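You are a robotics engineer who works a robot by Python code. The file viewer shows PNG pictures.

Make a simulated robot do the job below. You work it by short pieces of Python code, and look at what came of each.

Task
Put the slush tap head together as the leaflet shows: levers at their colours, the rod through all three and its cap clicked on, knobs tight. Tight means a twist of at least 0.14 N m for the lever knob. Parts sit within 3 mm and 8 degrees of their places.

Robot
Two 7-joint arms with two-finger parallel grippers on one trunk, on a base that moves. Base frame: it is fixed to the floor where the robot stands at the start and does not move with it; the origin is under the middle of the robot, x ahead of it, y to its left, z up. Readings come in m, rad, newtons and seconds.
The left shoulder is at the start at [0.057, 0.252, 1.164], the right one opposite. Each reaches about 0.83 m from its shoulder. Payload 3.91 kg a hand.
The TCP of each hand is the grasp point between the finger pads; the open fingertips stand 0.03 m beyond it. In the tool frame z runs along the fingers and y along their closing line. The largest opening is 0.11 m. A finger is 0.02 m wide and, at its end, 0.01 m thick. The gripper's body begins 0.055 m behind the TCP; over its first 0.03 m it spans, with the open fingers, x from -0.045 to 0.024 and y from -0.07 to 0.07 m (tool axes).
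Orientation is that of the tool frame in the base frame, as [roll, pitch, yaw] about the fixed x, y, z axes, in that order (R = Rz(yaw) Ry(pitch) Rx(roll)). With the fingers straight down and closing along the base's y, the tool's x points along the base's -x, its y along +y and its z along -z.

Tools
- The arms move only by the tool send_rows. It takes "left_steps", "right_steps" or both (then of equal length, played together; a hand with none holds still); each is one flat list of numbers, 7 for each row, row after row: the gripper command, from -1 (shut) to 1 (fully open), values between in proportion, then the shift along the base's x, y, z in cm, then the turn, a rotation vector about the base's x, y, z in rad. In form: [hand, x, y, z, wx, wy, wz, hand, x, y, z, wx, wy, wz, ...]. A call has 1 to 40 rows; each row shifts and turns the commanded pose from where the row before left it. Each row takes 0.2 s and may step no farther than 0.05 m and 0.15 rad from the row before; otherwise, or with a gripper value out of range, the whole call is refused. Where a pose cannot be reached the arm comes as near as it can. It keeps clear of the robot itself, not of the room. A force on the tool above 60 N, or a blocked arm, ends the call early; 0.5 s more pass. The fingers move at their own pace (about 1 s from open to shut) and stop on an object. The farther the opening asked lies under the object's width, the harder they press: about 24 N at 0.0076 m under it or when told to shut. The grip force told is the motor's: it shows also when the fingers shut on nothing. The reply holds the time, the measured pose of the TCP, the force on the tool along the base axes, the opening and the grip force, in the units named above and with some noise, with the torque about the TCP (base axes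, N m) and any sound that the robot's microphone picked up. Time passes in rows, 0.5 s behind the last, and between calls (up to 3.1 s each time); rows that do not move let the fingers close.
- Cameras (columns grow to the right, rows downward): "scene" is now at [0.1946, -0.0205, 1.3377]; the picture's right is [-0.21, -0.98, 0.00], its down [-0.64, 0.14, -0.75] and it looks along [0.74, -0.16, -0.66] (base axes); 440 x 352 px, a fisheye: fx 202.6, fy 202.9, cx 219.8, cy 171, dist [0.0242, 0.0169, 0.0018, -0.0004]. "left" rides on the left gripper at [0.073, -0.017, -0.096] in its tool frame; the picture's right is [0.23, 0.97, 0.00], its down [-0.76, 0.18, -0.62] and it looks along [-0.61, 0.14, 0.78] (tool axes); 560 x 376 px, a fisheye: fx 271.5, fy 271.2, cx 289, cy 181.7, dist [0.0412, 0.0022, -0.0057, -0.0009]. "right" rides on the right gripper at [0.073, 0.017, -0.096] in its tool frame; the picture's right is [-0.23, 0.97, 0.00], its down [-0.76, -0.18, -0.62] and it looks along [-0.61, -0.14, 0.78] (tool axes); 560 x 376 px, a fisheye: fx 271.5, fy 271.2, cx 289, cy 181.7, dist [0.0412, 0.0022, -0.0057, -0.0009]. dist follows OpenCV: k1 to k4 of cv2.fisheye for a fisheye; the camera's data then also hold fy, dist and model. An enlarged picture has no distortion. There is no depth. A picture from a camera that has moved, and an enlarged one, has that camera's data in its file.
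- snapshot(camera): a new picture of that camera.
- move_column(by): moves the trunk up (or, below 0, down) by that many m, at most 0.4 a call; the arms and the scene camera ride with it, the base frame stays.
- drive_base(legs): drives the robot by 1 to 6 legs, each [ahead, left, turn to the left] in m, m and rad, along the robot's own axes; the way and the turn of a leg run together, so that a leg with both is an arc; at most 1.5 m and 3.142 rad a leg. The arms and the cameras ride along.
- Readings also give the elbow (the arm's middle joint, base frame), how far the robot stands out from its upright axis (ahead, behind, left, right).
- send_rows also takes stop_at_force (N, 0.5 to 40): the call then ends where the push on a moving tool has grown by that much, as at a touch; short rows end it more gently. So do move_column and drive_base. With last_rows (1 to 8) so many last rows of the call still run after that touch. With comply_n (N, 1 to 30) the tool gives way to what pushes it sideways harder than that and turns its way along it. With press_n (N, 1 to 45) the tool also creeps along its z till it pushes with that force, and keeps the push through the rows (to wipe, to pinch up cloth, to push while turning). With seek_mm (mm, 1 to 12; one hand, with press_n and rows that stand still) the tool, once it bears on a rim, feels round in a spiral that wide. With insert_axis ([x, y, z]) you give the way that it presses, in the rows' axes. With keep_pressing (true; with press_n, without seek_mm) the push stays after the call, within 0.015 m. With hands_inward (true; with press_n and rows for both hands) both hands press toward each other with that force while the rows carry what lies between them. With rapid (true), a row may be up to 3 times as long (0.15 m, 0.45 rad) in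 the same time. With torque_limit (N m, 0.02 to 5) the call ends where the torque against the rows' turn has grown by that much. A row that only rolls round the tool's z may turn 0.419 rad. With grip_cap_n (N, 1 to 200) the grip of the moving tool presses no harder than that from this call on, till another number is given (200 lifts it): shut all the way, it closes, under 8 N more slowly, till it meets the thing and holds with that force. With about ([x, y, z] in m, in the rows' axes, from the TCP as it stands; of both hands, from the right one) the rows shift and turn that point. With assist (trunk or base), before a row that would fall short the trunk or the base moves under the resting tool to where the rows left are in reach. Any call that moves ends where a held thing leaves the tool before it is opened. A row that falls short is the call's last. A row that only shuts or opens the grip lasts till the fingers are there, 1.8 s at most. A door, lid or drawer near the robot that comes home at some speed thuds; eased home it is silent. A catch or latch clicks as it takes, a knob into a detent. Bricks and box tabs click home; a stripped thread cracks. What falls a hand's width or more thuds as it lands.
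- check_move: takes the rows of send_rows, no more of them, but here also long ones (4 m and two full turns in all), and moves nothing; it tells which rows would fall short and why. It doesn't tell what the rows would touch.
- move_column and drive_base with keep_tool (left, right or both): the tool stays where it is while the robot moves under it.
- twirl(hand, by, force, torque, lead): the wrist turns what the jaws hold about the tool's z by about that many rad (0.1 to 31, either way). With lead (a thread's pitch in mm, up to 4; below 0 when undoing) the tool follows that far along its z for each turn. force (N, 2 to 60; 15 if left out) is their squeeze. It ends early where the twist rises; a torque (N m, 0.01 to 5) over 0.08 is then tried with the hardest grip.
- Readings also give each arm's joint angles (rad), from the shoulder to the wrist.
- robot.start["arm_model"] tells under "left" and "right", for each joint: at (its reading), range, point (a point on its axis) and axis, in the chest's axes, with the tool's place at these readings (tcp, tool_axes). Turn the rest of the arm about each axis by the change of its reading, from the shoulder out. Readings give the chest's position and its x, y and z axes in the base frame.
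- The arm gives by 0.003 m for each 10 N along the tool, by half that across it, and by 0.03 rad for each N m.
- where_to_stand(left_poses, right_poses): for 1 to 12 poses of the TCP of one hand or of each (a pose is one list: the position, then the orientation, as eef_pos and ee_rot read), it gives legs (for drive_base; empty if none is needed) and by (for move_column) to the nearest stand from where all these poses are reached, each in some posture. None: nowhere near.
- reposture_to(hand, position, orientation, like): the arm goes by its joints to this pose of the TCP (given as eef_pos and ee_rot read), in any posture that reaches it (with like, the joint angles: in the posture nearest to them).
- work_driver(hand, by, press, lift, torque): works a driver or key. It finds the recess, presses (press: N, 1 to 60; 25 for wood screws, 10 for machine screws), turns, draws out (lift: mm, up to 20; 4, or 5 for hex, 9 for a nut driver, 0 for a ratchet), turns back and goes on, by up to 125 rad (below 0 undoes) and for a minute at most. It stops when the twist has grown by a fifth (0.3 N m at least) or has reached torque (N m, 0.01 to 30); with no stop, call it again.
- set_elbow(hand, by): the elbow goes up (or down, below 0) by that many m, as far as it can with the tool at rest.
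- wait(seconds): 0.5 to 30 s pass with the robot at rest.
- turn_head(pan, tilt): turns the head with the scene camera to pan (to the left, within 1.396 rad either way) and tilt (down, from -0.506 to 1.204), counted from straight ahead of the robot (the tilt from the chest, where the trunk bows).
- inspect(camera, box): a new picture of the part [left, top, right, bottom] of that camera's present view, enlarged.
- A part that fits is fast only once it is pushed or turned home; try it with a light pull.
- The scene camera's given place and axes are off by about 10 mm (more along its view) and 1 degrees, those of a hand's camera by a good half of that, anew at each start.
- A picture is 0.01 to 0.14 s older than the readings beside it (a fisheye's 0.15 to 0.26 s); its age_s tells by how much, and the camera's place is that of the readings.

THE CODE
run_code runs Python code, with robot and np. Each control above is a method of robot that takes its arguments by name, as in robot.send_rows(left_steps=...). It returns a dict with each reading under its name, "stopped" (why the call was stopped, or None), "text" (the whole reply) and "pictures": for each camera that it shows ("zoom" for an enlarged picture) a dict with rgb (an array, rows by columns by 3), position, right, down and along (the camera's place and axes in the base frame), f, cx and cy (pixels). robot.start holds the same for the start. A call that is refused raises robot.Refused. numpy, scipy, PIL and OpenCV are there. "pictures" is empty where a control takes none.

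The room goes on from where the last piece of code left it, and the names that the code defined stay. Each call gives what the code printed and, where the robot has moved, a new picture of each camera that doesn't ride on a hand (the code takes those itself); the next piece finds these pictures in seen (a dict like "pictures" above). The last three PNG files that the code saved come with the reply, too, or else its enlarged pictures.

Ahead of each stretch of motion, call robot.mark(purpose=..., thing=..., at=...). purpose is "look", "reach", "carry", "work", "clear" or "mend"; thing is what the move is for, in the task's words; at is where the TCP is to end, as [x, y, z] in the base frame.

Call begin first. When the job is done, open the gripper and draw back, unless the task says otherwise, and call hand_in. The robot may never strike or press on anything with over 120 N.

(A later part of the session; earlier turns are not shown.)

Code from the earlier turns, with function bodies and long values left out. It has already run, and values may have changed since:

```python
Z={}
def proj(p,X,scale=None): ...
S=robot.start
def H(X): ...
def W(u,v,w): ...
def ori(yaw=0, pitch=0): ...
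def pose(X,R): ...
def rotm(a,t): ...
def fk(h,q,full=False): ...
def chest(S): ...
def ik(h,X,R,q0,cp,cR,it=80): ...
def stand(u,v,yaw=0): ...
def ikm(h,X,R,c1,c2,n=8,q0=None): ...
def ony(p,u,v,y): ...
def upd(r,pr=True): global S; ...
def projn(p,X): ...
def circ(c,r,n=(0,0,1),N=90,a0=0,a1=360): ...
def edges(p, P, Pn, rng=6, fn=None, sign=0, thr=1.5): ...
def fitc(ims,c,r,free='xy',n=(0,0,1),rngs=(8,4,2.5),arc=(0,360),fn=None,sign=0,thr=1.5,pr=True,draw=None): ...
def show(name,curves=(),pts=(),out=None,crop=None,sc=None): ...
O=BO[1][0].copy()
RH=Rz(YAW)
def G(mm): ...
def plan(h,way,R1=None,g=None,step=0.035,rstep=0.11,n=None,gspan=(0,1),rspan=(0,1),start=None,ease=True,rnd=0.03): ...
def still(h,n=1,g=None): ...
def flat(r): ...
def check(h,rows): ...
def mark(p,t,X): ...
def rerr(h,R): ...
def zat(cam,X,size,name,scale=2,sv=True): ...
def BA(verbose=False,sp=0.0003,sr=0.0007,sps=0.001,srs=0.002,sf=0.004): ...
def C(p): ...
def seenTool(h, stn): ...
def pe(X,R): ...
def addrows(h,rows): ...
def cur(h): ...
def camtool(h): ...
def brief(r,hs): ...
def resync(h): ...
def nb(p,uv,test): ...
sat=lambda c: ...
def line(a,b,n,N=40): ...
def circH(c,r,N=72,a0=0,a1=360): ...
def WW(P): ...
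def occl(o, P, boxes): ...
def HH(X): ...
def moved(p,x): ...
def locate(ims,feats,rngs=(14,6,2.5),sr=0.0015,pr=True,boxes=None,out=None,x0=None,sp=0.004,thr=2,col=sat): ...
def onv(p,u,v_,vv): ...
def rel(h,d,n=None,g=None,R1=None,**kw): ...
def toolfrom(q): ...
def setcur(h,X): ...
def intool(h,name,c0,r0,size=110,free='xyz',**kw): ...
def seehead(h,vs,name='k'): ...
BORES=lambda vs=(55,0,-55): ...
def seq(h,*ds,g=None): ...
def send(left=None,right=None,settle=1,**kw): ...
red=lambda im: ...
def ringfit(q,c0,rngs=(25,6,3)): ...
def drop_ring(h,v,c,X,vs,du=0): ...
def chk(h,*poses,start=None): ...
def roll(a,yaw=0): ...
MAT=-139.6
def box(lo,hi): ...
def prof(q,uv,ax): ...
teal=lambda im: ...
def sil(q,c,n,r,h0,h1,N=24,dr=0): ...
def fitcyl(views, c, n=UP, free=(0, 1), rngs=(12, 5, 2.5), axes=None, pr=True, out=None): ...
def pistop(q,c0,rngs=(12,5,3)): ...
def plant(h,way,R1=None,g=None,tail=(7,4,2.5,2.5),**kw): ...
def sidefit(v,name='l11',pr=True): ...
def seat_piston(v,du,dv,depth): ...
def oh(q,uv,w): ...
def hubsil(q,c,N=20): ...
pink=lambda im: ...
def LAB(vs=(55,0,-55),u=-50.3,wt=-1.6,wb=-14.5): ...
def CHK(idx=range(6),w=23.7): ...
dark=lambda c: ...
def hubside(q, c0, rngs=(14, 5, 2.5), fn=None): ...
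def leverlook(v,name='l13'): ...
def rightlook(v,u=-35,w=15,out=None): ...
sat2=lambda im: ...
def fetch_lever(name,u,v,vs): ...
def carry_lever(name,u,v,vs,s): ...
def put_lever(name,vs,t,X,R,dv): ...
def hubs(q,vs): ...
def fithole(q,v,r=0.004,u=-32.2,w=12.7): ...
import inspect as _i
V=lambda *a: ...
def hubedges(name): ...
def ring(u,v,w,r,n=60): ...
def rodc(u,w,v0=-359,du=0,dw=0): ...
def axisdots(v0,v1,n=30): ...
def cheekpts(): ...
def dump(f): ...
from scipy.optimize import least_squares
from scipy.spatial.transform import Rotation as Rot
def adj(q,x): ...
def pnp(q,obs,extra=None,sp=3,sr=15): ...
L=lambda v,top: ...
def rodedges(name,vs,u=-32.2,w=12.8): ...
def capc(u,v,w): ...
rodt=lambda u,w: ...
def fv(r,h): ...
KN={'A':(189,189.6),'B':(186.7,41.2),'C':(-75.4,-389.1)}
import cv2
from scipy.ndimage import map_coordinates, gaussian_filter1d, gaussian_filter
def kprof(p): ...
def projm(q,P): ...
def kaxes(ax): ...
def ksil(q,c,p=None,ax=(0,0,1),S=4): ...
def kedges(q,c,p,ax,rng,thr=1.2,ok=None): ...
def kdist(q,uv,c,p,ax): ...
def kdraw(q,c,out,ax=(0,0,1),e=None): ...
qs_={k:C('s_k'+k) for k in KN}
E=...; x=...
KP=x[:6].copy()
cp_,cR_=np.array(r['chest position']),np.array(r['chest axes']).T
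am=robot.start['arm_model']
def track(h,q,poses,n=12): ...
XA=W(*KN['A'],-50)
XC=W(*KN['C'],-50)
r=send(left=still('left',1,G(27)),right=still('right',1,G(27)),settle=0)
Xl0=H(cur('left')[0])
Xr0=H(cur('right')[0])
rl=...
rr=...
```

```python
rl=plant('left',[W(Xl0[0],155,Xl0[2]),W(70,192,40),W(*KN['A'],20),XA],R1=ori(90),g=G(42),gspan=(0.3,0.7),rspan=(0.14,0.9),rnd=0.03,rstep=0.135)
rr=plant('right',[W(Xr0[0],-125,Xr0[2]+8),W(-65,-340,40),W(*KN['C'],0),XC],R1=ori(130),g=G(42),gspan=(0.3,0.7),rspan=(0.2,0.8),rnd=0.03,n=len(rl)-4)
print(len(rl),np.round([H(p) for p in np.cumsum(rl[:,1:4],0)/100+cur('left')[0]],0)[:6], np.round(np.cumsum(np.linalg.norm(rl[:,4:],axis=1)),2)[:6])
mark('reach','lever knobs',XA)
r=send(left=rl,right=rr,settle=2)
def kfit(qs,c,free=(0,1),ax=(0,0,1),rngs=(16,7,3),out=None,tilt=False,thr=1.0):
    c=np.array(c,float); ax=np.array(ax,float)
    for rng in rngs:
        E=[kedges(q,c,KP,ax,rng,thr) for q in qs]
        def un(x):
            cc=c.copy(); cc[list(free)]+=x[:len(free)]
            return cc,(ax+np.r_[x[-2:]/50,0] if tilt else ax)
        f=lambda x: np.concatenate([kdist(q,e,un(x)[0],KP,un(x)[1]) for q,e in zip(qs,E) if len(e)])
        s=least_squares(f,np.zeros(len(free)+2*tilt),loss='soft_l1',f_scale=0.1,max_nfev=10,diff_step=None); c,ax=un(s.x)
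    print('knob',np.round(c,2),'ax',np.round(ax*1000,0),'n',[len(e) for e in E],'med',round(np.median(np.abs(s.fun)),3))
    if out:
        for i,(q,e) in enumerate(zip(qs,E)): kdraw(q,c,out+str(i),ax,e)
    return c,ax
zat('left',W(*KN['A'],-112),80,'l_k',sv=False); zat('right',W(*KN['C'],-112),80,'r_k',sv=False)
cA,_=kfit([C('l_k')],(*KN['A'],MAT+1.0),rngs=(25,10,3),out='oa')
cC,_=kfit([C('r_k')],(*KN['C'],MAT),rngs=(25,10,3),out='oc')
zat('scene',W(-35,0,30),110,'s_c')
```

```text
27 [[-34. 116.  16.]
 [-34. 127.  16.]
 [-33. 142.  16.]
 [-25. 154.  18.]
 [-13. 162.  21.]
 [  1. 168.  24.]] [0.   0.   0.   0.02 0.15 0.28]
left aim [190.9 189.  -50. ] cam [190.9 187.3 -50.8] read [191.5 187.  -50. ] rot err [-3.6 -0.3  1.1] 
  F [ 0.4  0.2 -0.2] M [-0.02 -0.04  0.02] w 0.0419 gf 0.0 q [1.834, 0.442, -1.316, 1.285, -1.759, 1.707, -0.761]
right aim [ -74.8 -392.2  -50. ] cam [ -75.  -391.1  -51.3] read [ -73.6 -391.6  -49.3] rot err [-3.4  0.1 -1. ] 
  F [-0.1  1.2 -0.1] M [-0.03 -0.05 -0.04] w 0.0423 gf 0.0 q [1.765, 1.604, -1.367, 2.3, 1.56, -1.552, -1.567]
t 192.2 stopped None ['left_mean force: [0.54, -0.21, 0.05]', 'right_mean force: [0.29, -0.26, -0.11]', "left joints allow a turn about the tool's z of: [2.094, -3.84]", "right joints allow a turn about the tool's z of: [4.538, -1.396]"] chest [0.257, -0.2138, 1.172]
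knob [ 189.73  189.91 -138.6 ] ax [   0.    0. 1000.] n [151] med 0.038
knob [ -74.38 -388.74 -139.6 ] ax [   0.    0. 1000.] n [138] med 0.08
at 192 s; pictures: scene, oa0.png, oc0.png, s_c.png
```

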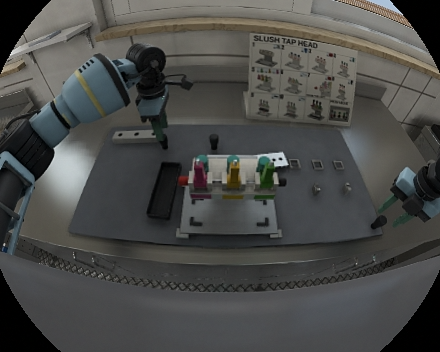

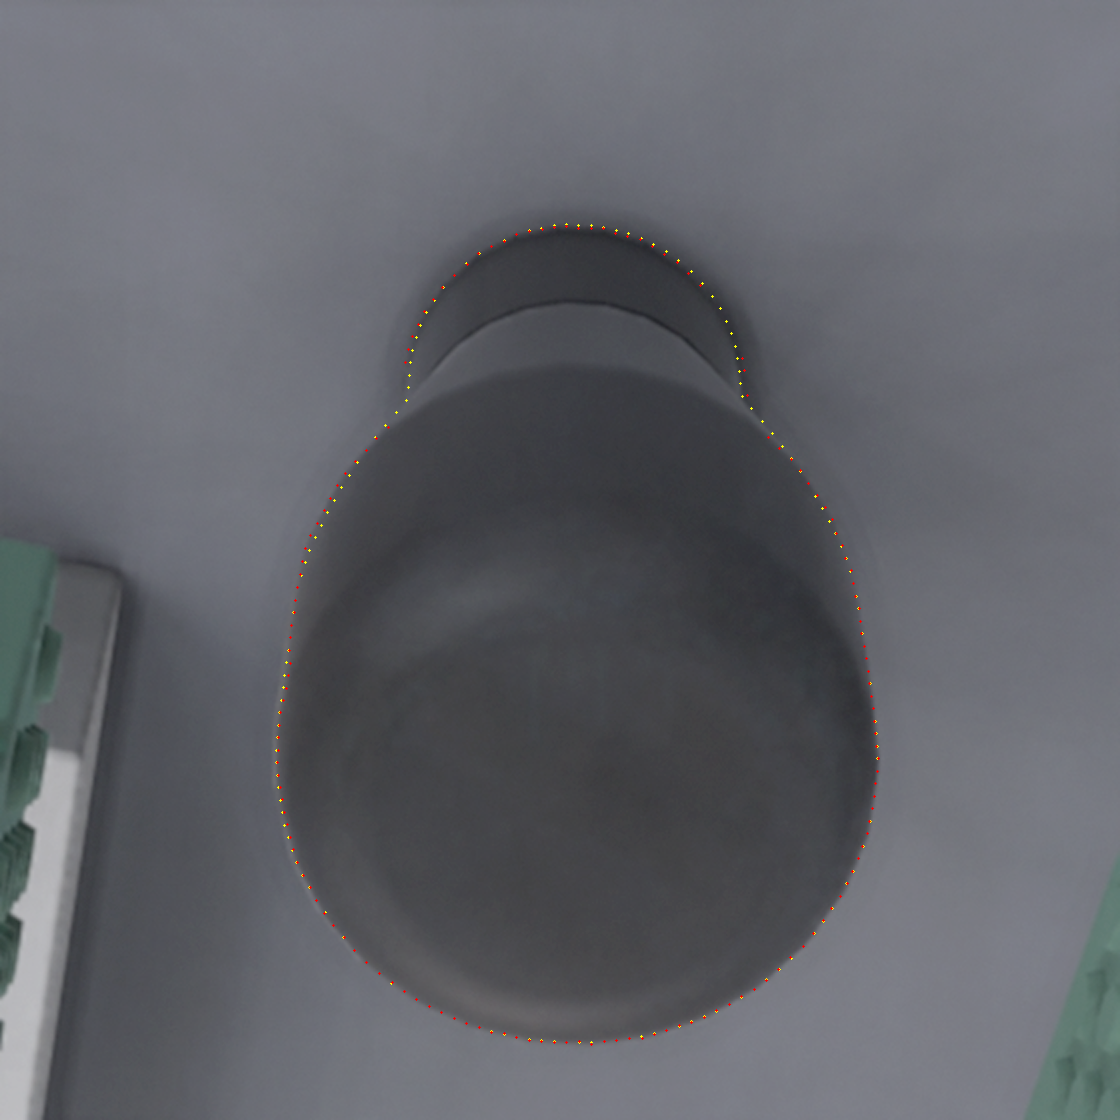

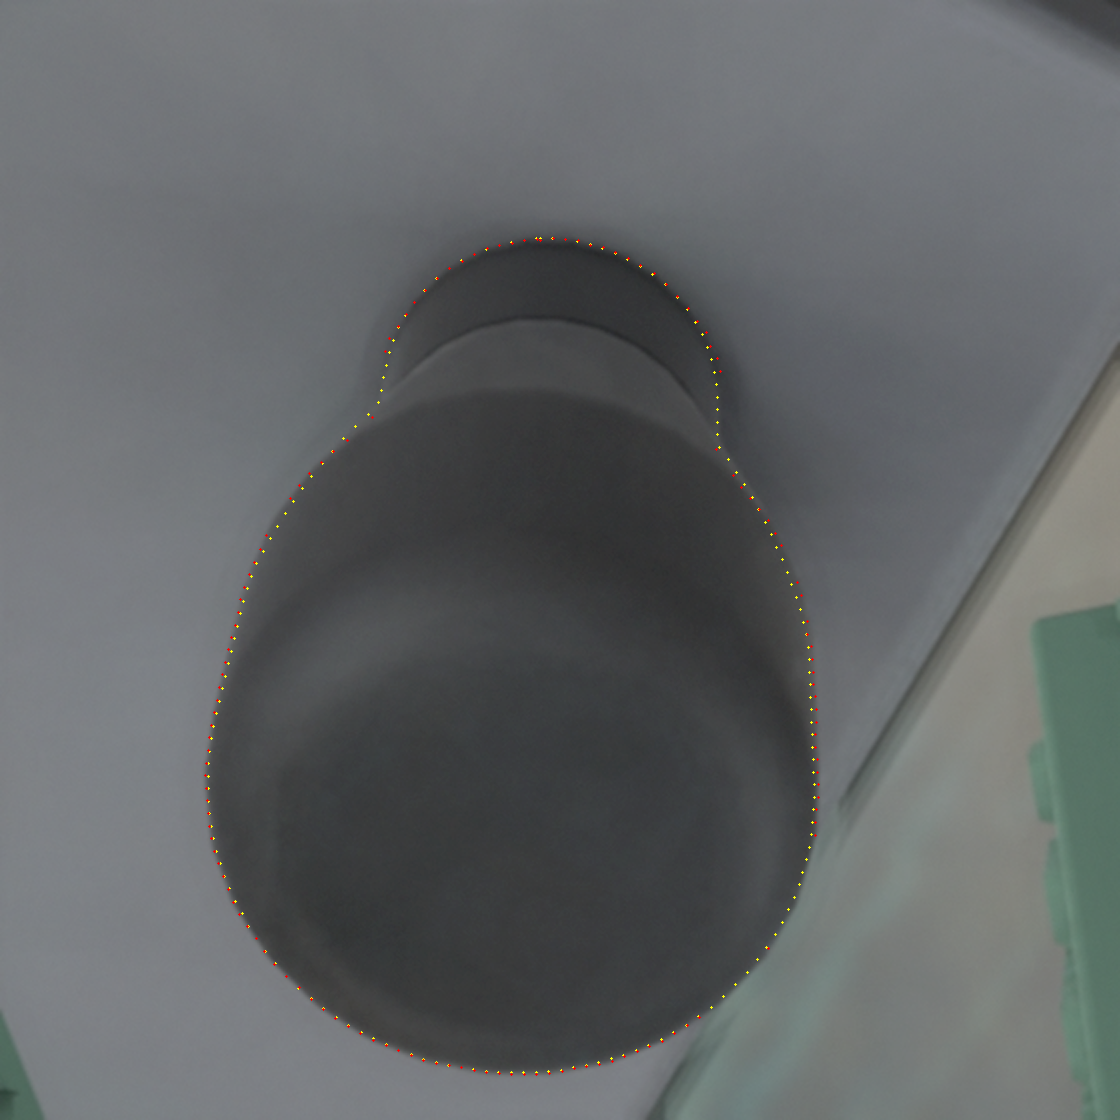

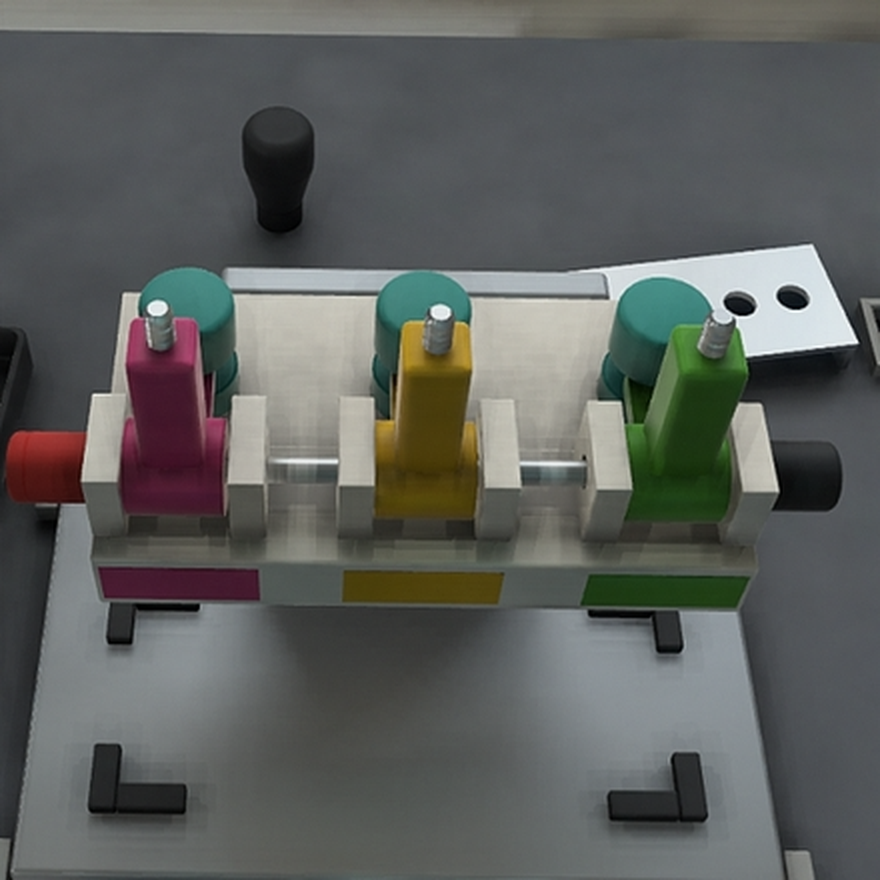

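```python
cA2,_=kfit([C('l_k')],cA,free=(0,1,2),rngs=(3,))
cC2,_=kfit([C('r_k')],cC,free=(0,1,2),rngs=(3,))
def intool(h,c):
    X,R=camtool(h); return R.T@(W(*c)-X)*1000
for h,cs in (('left',(cA,cA2)),('right',(cC,cC2))):
    print(h,H(camtool(h)[0]),[np.round(intool(h,c),2) for c in cs])
```

```text
knob [ 189.71  189.97 -138.7 ] ax [   0.    0. 1000.] n [151] med 0.038
knob [ -74.25 -389.13 -138.87] ax [   0.    0. 1000.] n [135] med 0.046
left [190.9 187.3 -50.8] [array([-2.9 ,  1.19, 87.78]), array([-2.96,  1.2 , 87.88])]
right [ -75.  -391.1  -51.3] [array([-1.68, -2.2 , 88.32]), array([-1.3 , -2.05, 87.6 ])]
at 192 s; pictures: none, as the robot has not moved
```

```python
XA=W(190.9-1.15,189+2.1,-83.3); XC=W(-74.8+0.7,-392.2+2.3,-83)
mark('reach','lever knobs',XA)
rl=plant('left',[XA],g=G(37)); rr=plant('right',[XC],g=G(37))
r=send(left=rl,right=rr,settle=2)
zat('left',W(*KN['A'],-112),85,'l_k',sv=False); zat('right',W(*KN['C'],-112),85,'r_k',sv=False)
cA,_=kfit([C('l_k')],cA2,free=(0,1,2),rngs=(16,6,3),out='oa')
cC,_=kfit([C('r_k')],cC2,free=(0,1,2),rngs=(16,6,3),out='oc')
print(intool('left',cA),intool('right',cC))
```

```text
left aim [189.8 191.1 -83.3] cam [189.2 190.3 -84. ] read [188.4 189.1 -83.4] rot err [-2.1  0.7  0.5] 
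  F [ 0.5 -0.2  0.7] M [-0.04  0.02 -0.03] w 0.0365 gf 0.1 q [1.784, 0.449, -1.337, 1.288, -1.789, 1.653, -0.766]
right aim [ -74.1 -389.9  -83. ] cam [ -74.8 -390.4  -84.1] read [ -74.2 -390.5  -83.1] rot err [-2.3 -2.5 -2.8] 
  F [ 0.3 -0.5  0.2] M [-0.01  0.02  0.  ] w 0.0376 gf 0.0 q [1.695, 1.59, -1.414, 2.292, 1.48, -1.464, -1.555]
t 193.7 stopped None ['left_mean force: [-0.21, 0.18, -0.28]', 'right_mean force: [-0.61, 0.03, -0.01]', "left joints allow a turn about the tool's z of: [2.094, -3.84]", "right joints allow a turn about the tool's z of: [4.538, -1.396]"] chest [0.257, -0.2138, 1.172]
knob [ 189.32  190.98 -137.66] ax [   0.    0. 1000.] n [106] med 0.043
knob [ -75.08 -390.79 -137.98] ax [   0.    0. 1000.] n [118] med 0.06
[-0.8263 -0.1587 53.6764] [-0.0704  0.5506 53.8916]
at 194 s; pictures: scene, oa0.png, oc0.png
```

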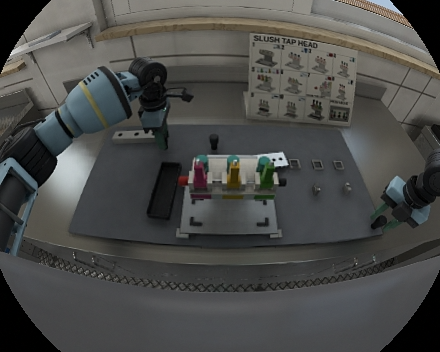

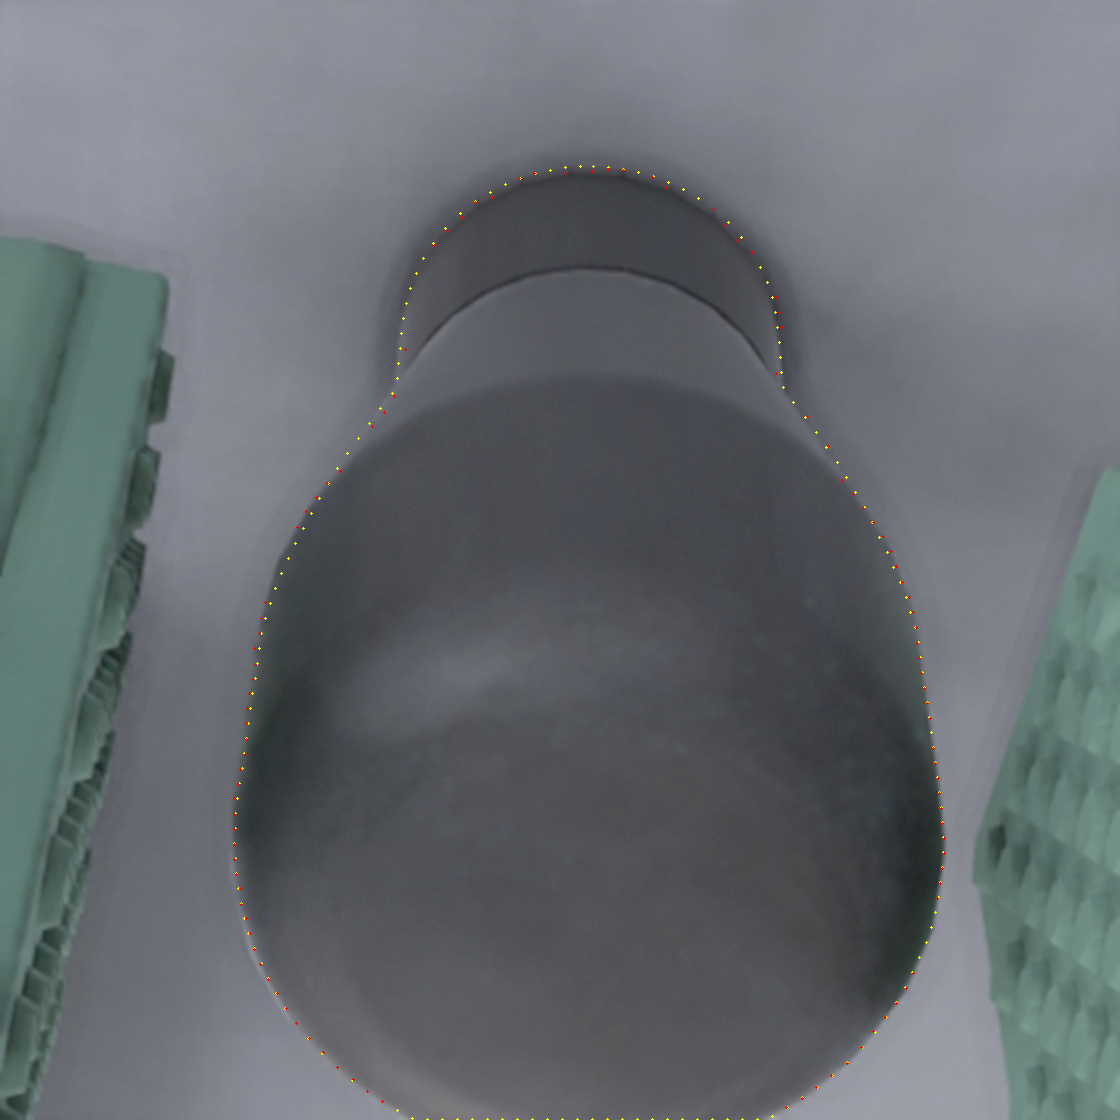

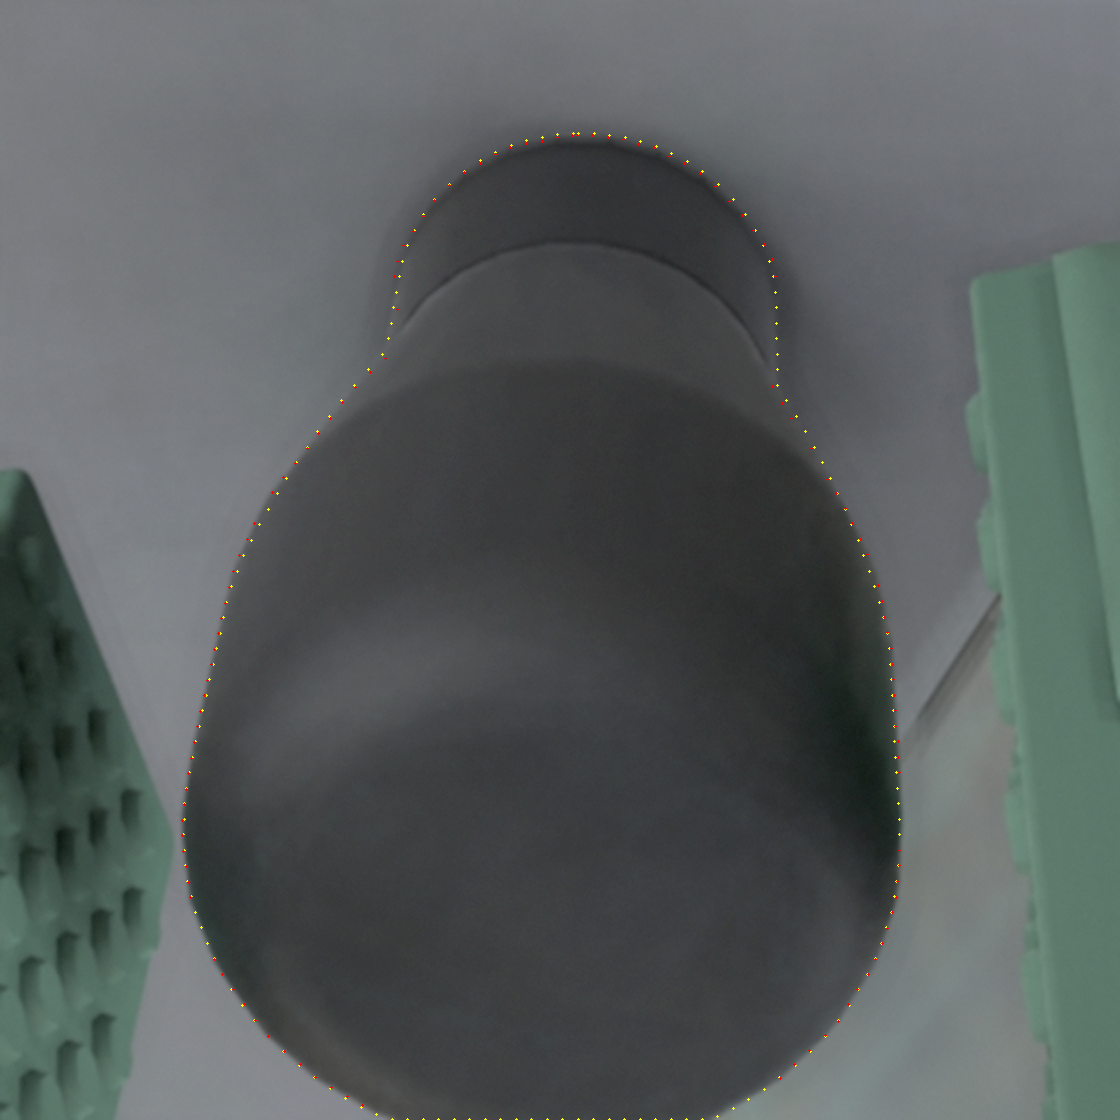

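```python
mark('reach','lever knobs',cur('left')[0])
rl=V(seq('left',(0,1.0,0),g=G(31)),still('left',1,-1)); rr=V(still('right',1,G(31)),still('right',1,-1))
r=send(left=rl,right=rr,settle=2)
zat('left',W(*KN['A'],-112),100,'l_k',sv=False); zat('right',W(*KN['C'],-112),100,'r_k',sv=False)
cA,aA=kfit([C('l_k')],cA,free=(0,1),rngs=(16,6,3),out='oa')
cC,aC=kfit([C('r_k')],cC,free=(0,1),rngs=(16,6,3),out='oc')
print(intool('left',cA),intool('right',cC))
zat('scene',W(*KN['A'],-105),30,'s_kA',sv=False); zat('scene',W(*KN['C'],-105),30,'s_kC',sv=False)
from PIL import Image
Image.fromarray(np.hstack([Z['s_kA']['rgb'],Z['s_kC']['rgb']]).astype(np.uint8)).resize((1760,880)).save('sk.png')
```

```text
left aim [189.8 192.1 -83.3] cam [189.9 189.3 -84.3] read [189.5 190.5 -83.8] rot err [-2.1 -2.   2.8] 
  F [ 0.3 -0.1  0.4] M [-0.01 -0.01  0.01] w 0.025 gf 23.5 q [1.784, 0.45, -1.337, 1.288, -1.789, 1.653, -0.768]
right aim [ -74.1 -389.9  -83. ] cam [ -74.8 -390.3  -84.2] read [ -74.2 -390.5  -83.1] rot err [-2.3 -2.4 -2.8] 
  F [-0.1 -0.4 -0.2] M [ 0.01 -0.   -0.02] w 0.0253 gf 24.5 q [1.695, 1.59, -1.414, 2.293, 1.48, -1.464, -1.555]
t 194.8 stopped None ['left_mean force: [-0.06, -0.16, 0.24]', 'right_mean force: [0.4, 0.0, -0.08]', "left joints allow a turn about the tool's z of: [2.094, -3.84]", "right joints allow a turn about the tool's z of: [4.538, -1.396]"] chest [0.257, -0.2138, 1.172]
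knob [ 189.8   188.95 -137.66] ax [   0.    0. 1000.] n [54] med 0.083
knob [ -74.64 -390.56 -137.98] ax [   0.    0. 1000.] n [72] med 0.109
[ 0.1989  0.2148 53.3317] [ 0.1221  0.1224 53.7977]
at 195 s; pictures: scene, oa0.png, oc0.png, sk.png
```

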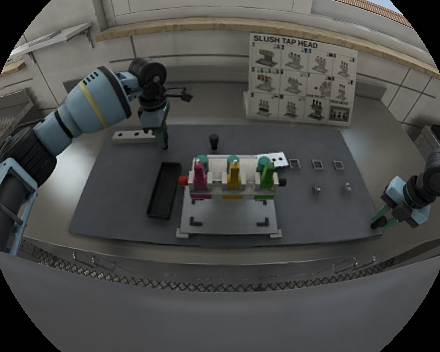

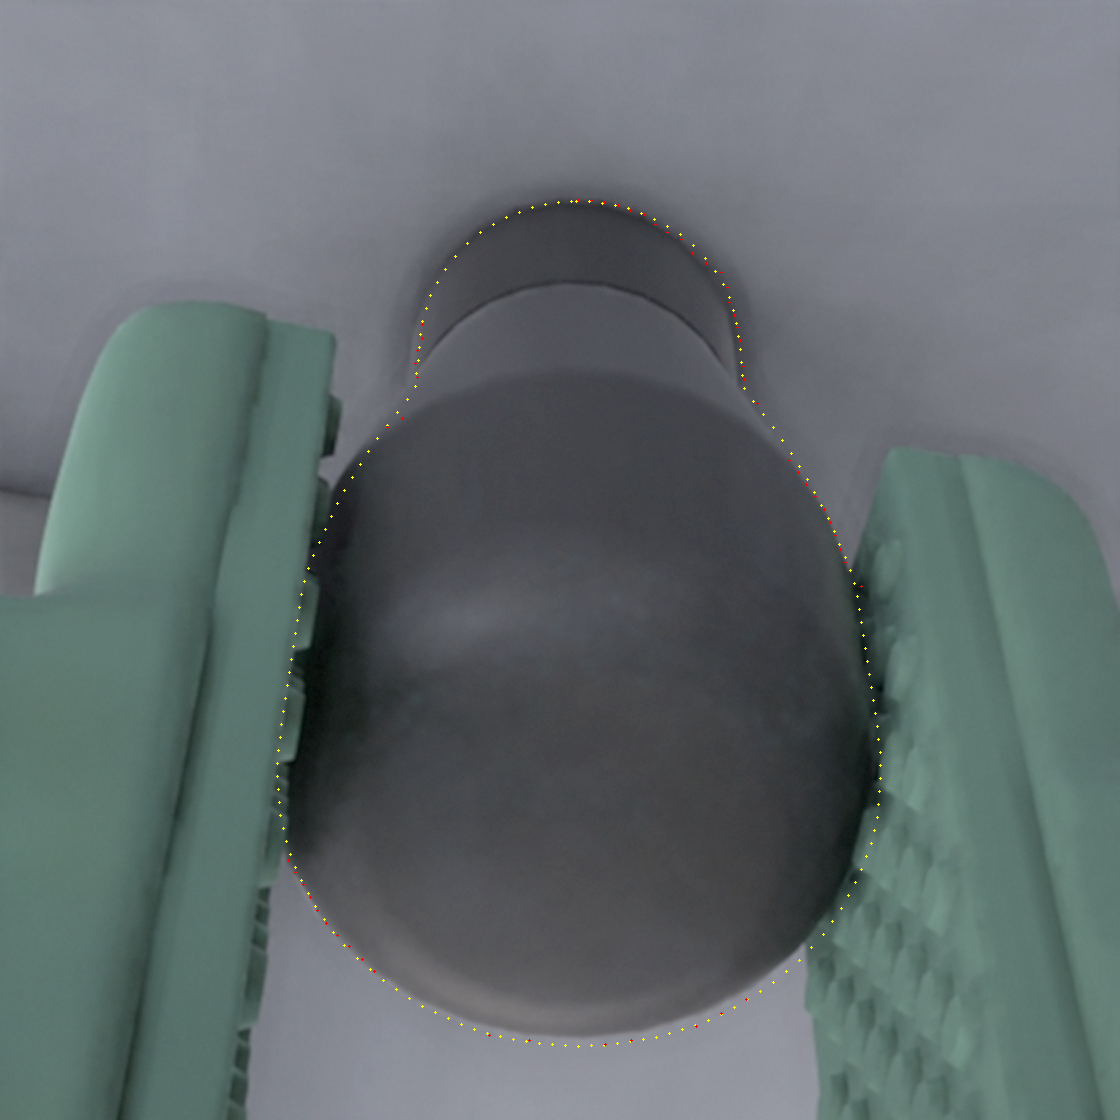

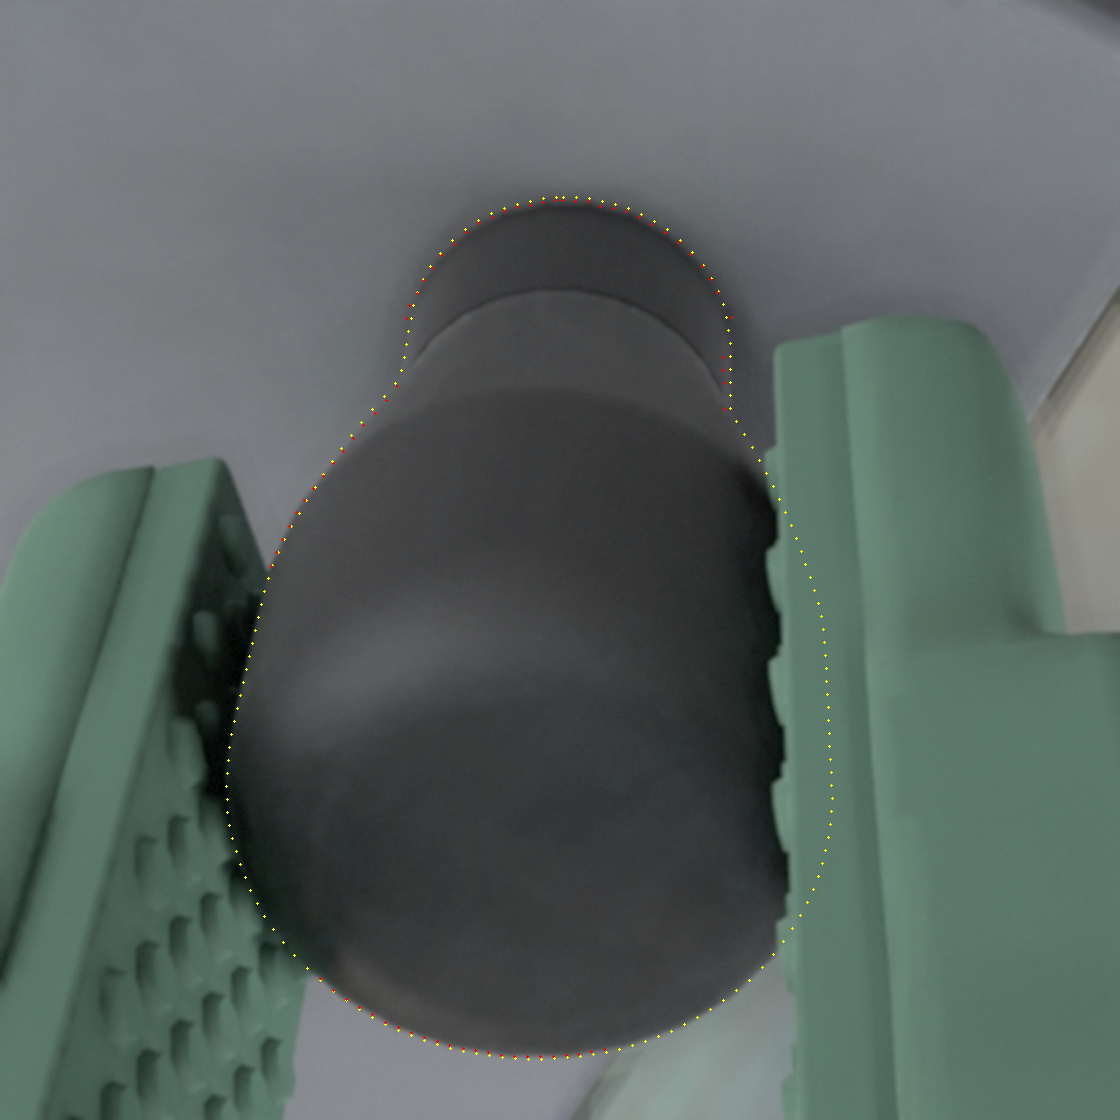

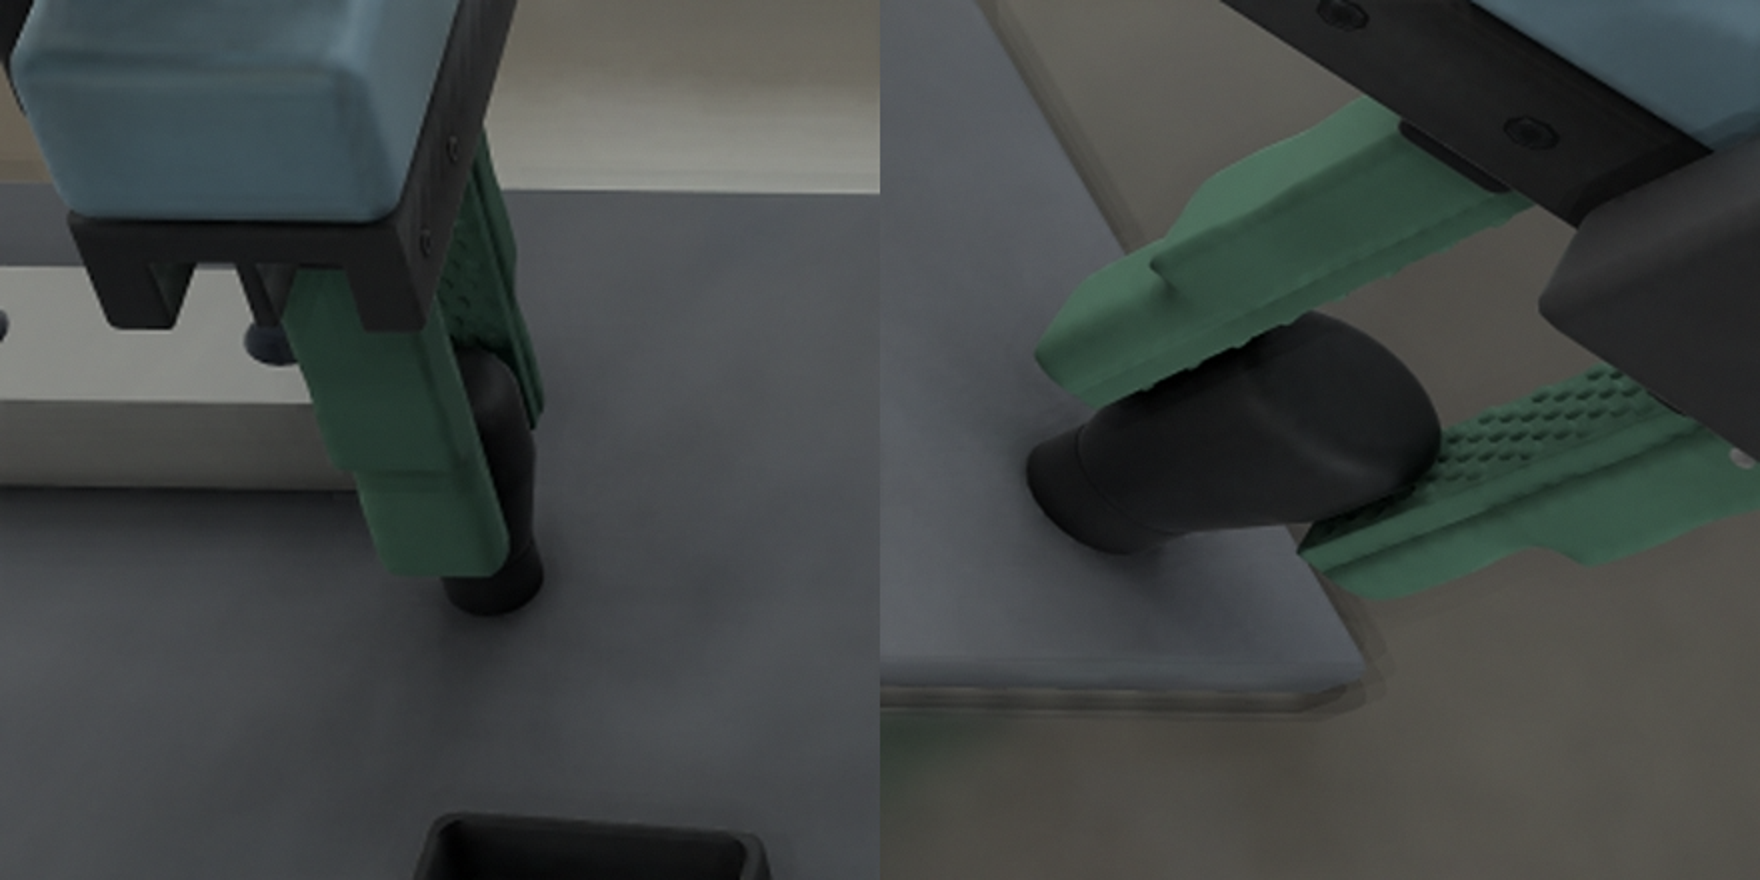

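```python
TK={'left':np.array([0,0.2,54.0]),'right':np.array([0,0.1,54.2])}
def postc(u,v,wt=57,s=7):
    c=[(u-s,v-s),(u-s,v+s),(u+s,v+s),(u+s,v-s),(u-s,v-s)]
    P=[W(a[0]+(b[0]-a[0])*t,a[1]+(b[1]-a[1])*t,wt) for a,b in zip(c[:-1],c[1:]) for t in np.linspace(0,1,12)]
    for dv in (-s,s): P+=[W(u-s,v+dv,w) for w in np.linspace(25,wt,16)]
    return [np.array(P),circ(W(u,v,wt),0.003,N=24),circ(W(u,v,wt+9.4),0.0021,N=24)]
for v in (55,0,-55): zat('scene',W(-32,v,40),35,'s_p%d'%v,sv=False)
ims=[]
for v in (55,0,-55):
    show(C('s_p%d'%v),postc(-32.2,v),cheekpts(),'op%d'%v)
```

```text
at 195 s; pictures: op55.png, op0.png, op-55.png
```

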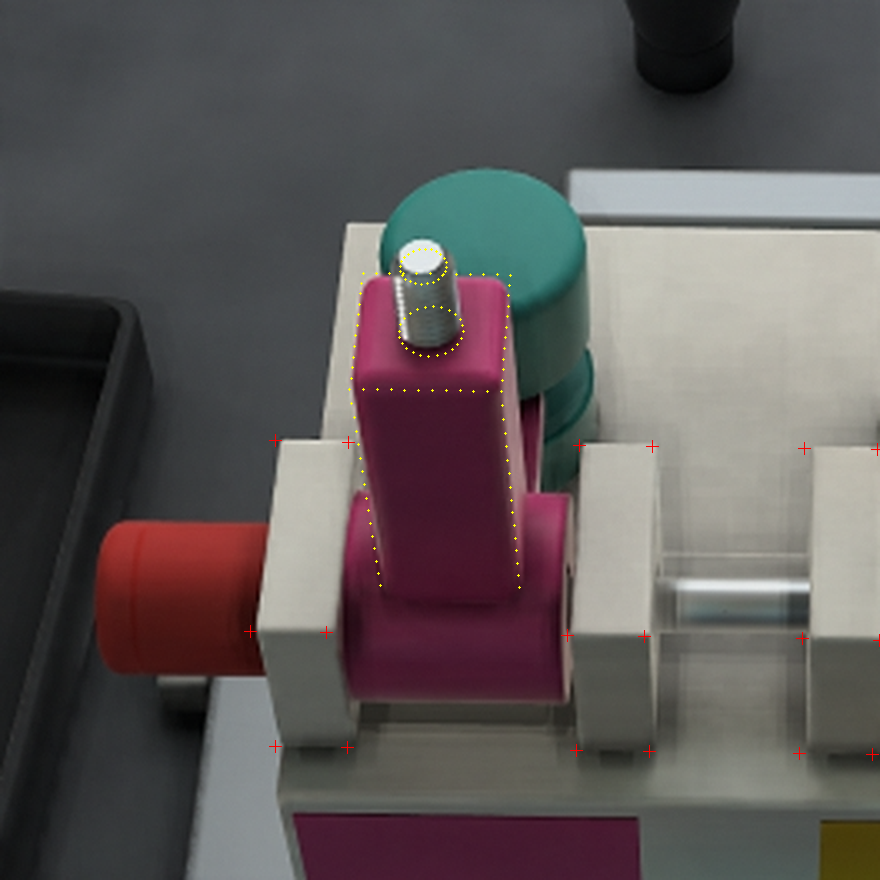

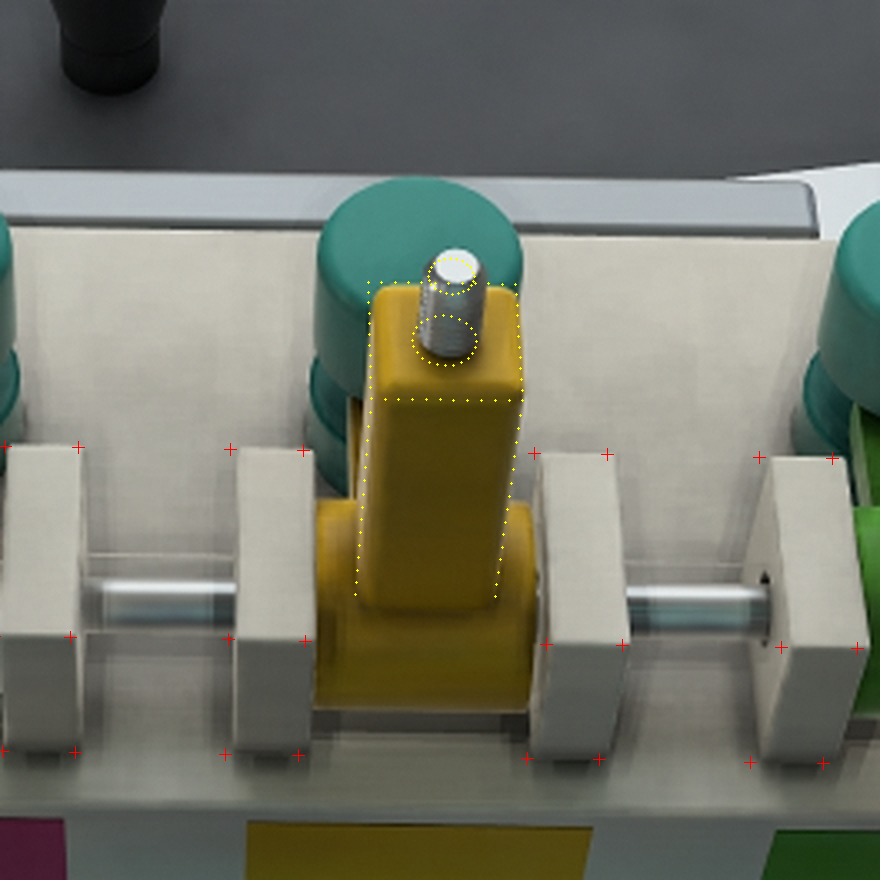

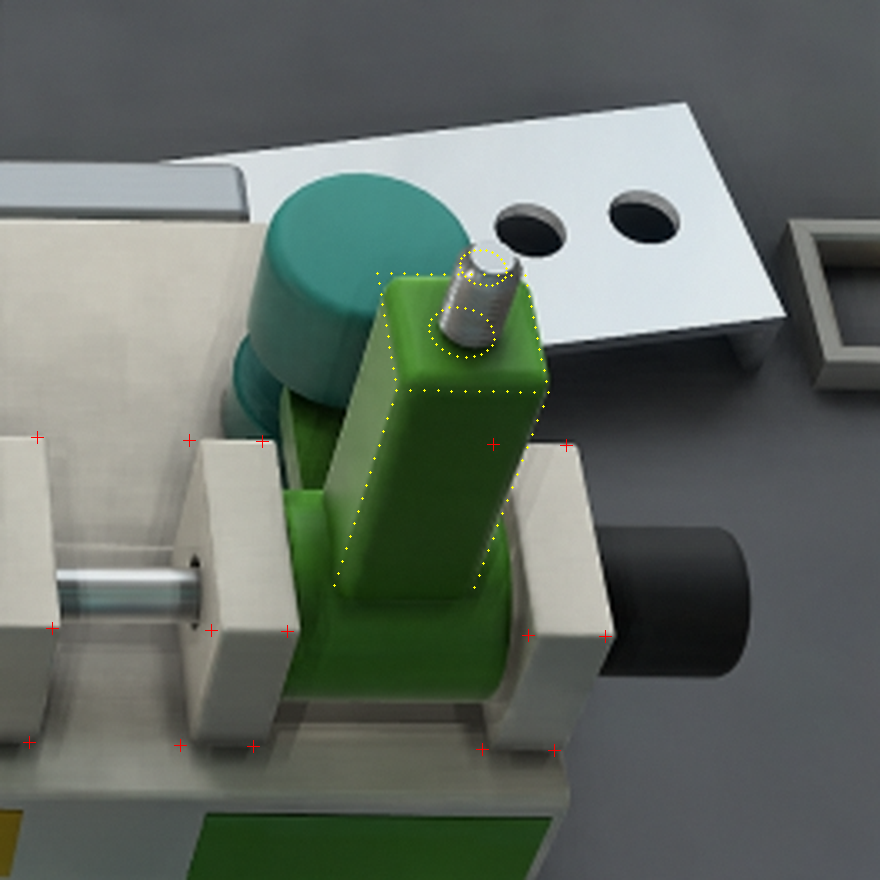

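```python
XP=W(-31.7,55.7,128)
c0=H(cur('left')[0])
rl=plant('left',[W(c0[0],c0[1],-30),W(60,130,140),W(-31.7,55.7,152),XP],R1=ori(245),rspan=(0.05,0.92),rstep=0.14,rnd=0.03)
print(len(rl),np.round([H(p) for p in np.cumsum(rl[:,1:4],0)/100+cur('left')[0]],0)[[0,1,2,3,-10,-9,-8,-7,-6,-5]], np.round(rl[:,6].sum(),2))
check('left',rl)
print(track('left',np.array(r['left_joint angles']),[cur('left'),(W(60,130,140),ori(170)),(XP,ori(245))]))
```

```text
29 [[190. 192. -77.]
 [190. 192. -65.]
 [189. 192. -48.]
 [186. 190. -31.]
 [ 18.  96. 145.]
 [  5.  86. 147.]
 [ -8.  75. 149.]
 [-21.  64. 150.]
 [-31.  56. 149.]
 [-32.  56. 144.]] 2.71
every row is in reach
[([2.5, 0.49, -1.68, 1.68, -1.11, 1.66, 1.01], [np.float64(0.0), np.float64(0.3493)]), ([2.62, 0.36, -1.71, 1.9, -0.99, 1.48, 2.6], [np.float64(0.0), np.float64(0.3495)])]
at 195 s; pictures: scene
```

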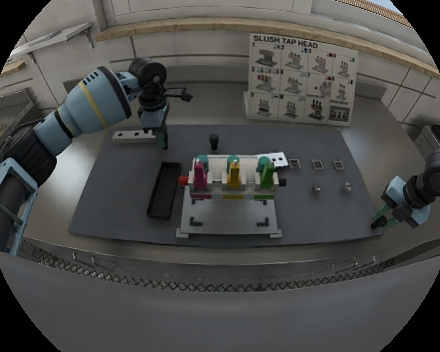

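```python
mark('carry','lever knob',XP)
r=send(left=rl,settle=3)
zat('left',W(-32,55,60),60,'l_k')
zat('scene',W(-32,55,70),35,'s_k')
X,R=camtool('left'); kc=H(X+R@TK['left']/1000); print(kc)
```

```text
left aim [-31.7  55.7 128. ] cam [-31.6  54.  128.8] read [-32.8  54.4 127.6] rot err [1.3 2.2 1.2] 
  F [-0.2 -0.7 -0.4] M [-0.01 -0.01 -0.03] w 0.025 gf 24.0 q [2.48, 0.358, -1.553, 1.895, -1.075, 1.604, 2.681]
t 201.3 stopped None ['left_mean force: [-0.3, -0.23, -0.53]', 'right_mean force: [-0.6, -0.16, 0.35]', "left joints allow a turn about the tool's z of: [5.76, -0.524]"] chest [0.2573, -0.2113, 1.1707]
[-31.5  54.   74.8]
at 201 s; pictures: scene, l_k.png, s_k.png
```

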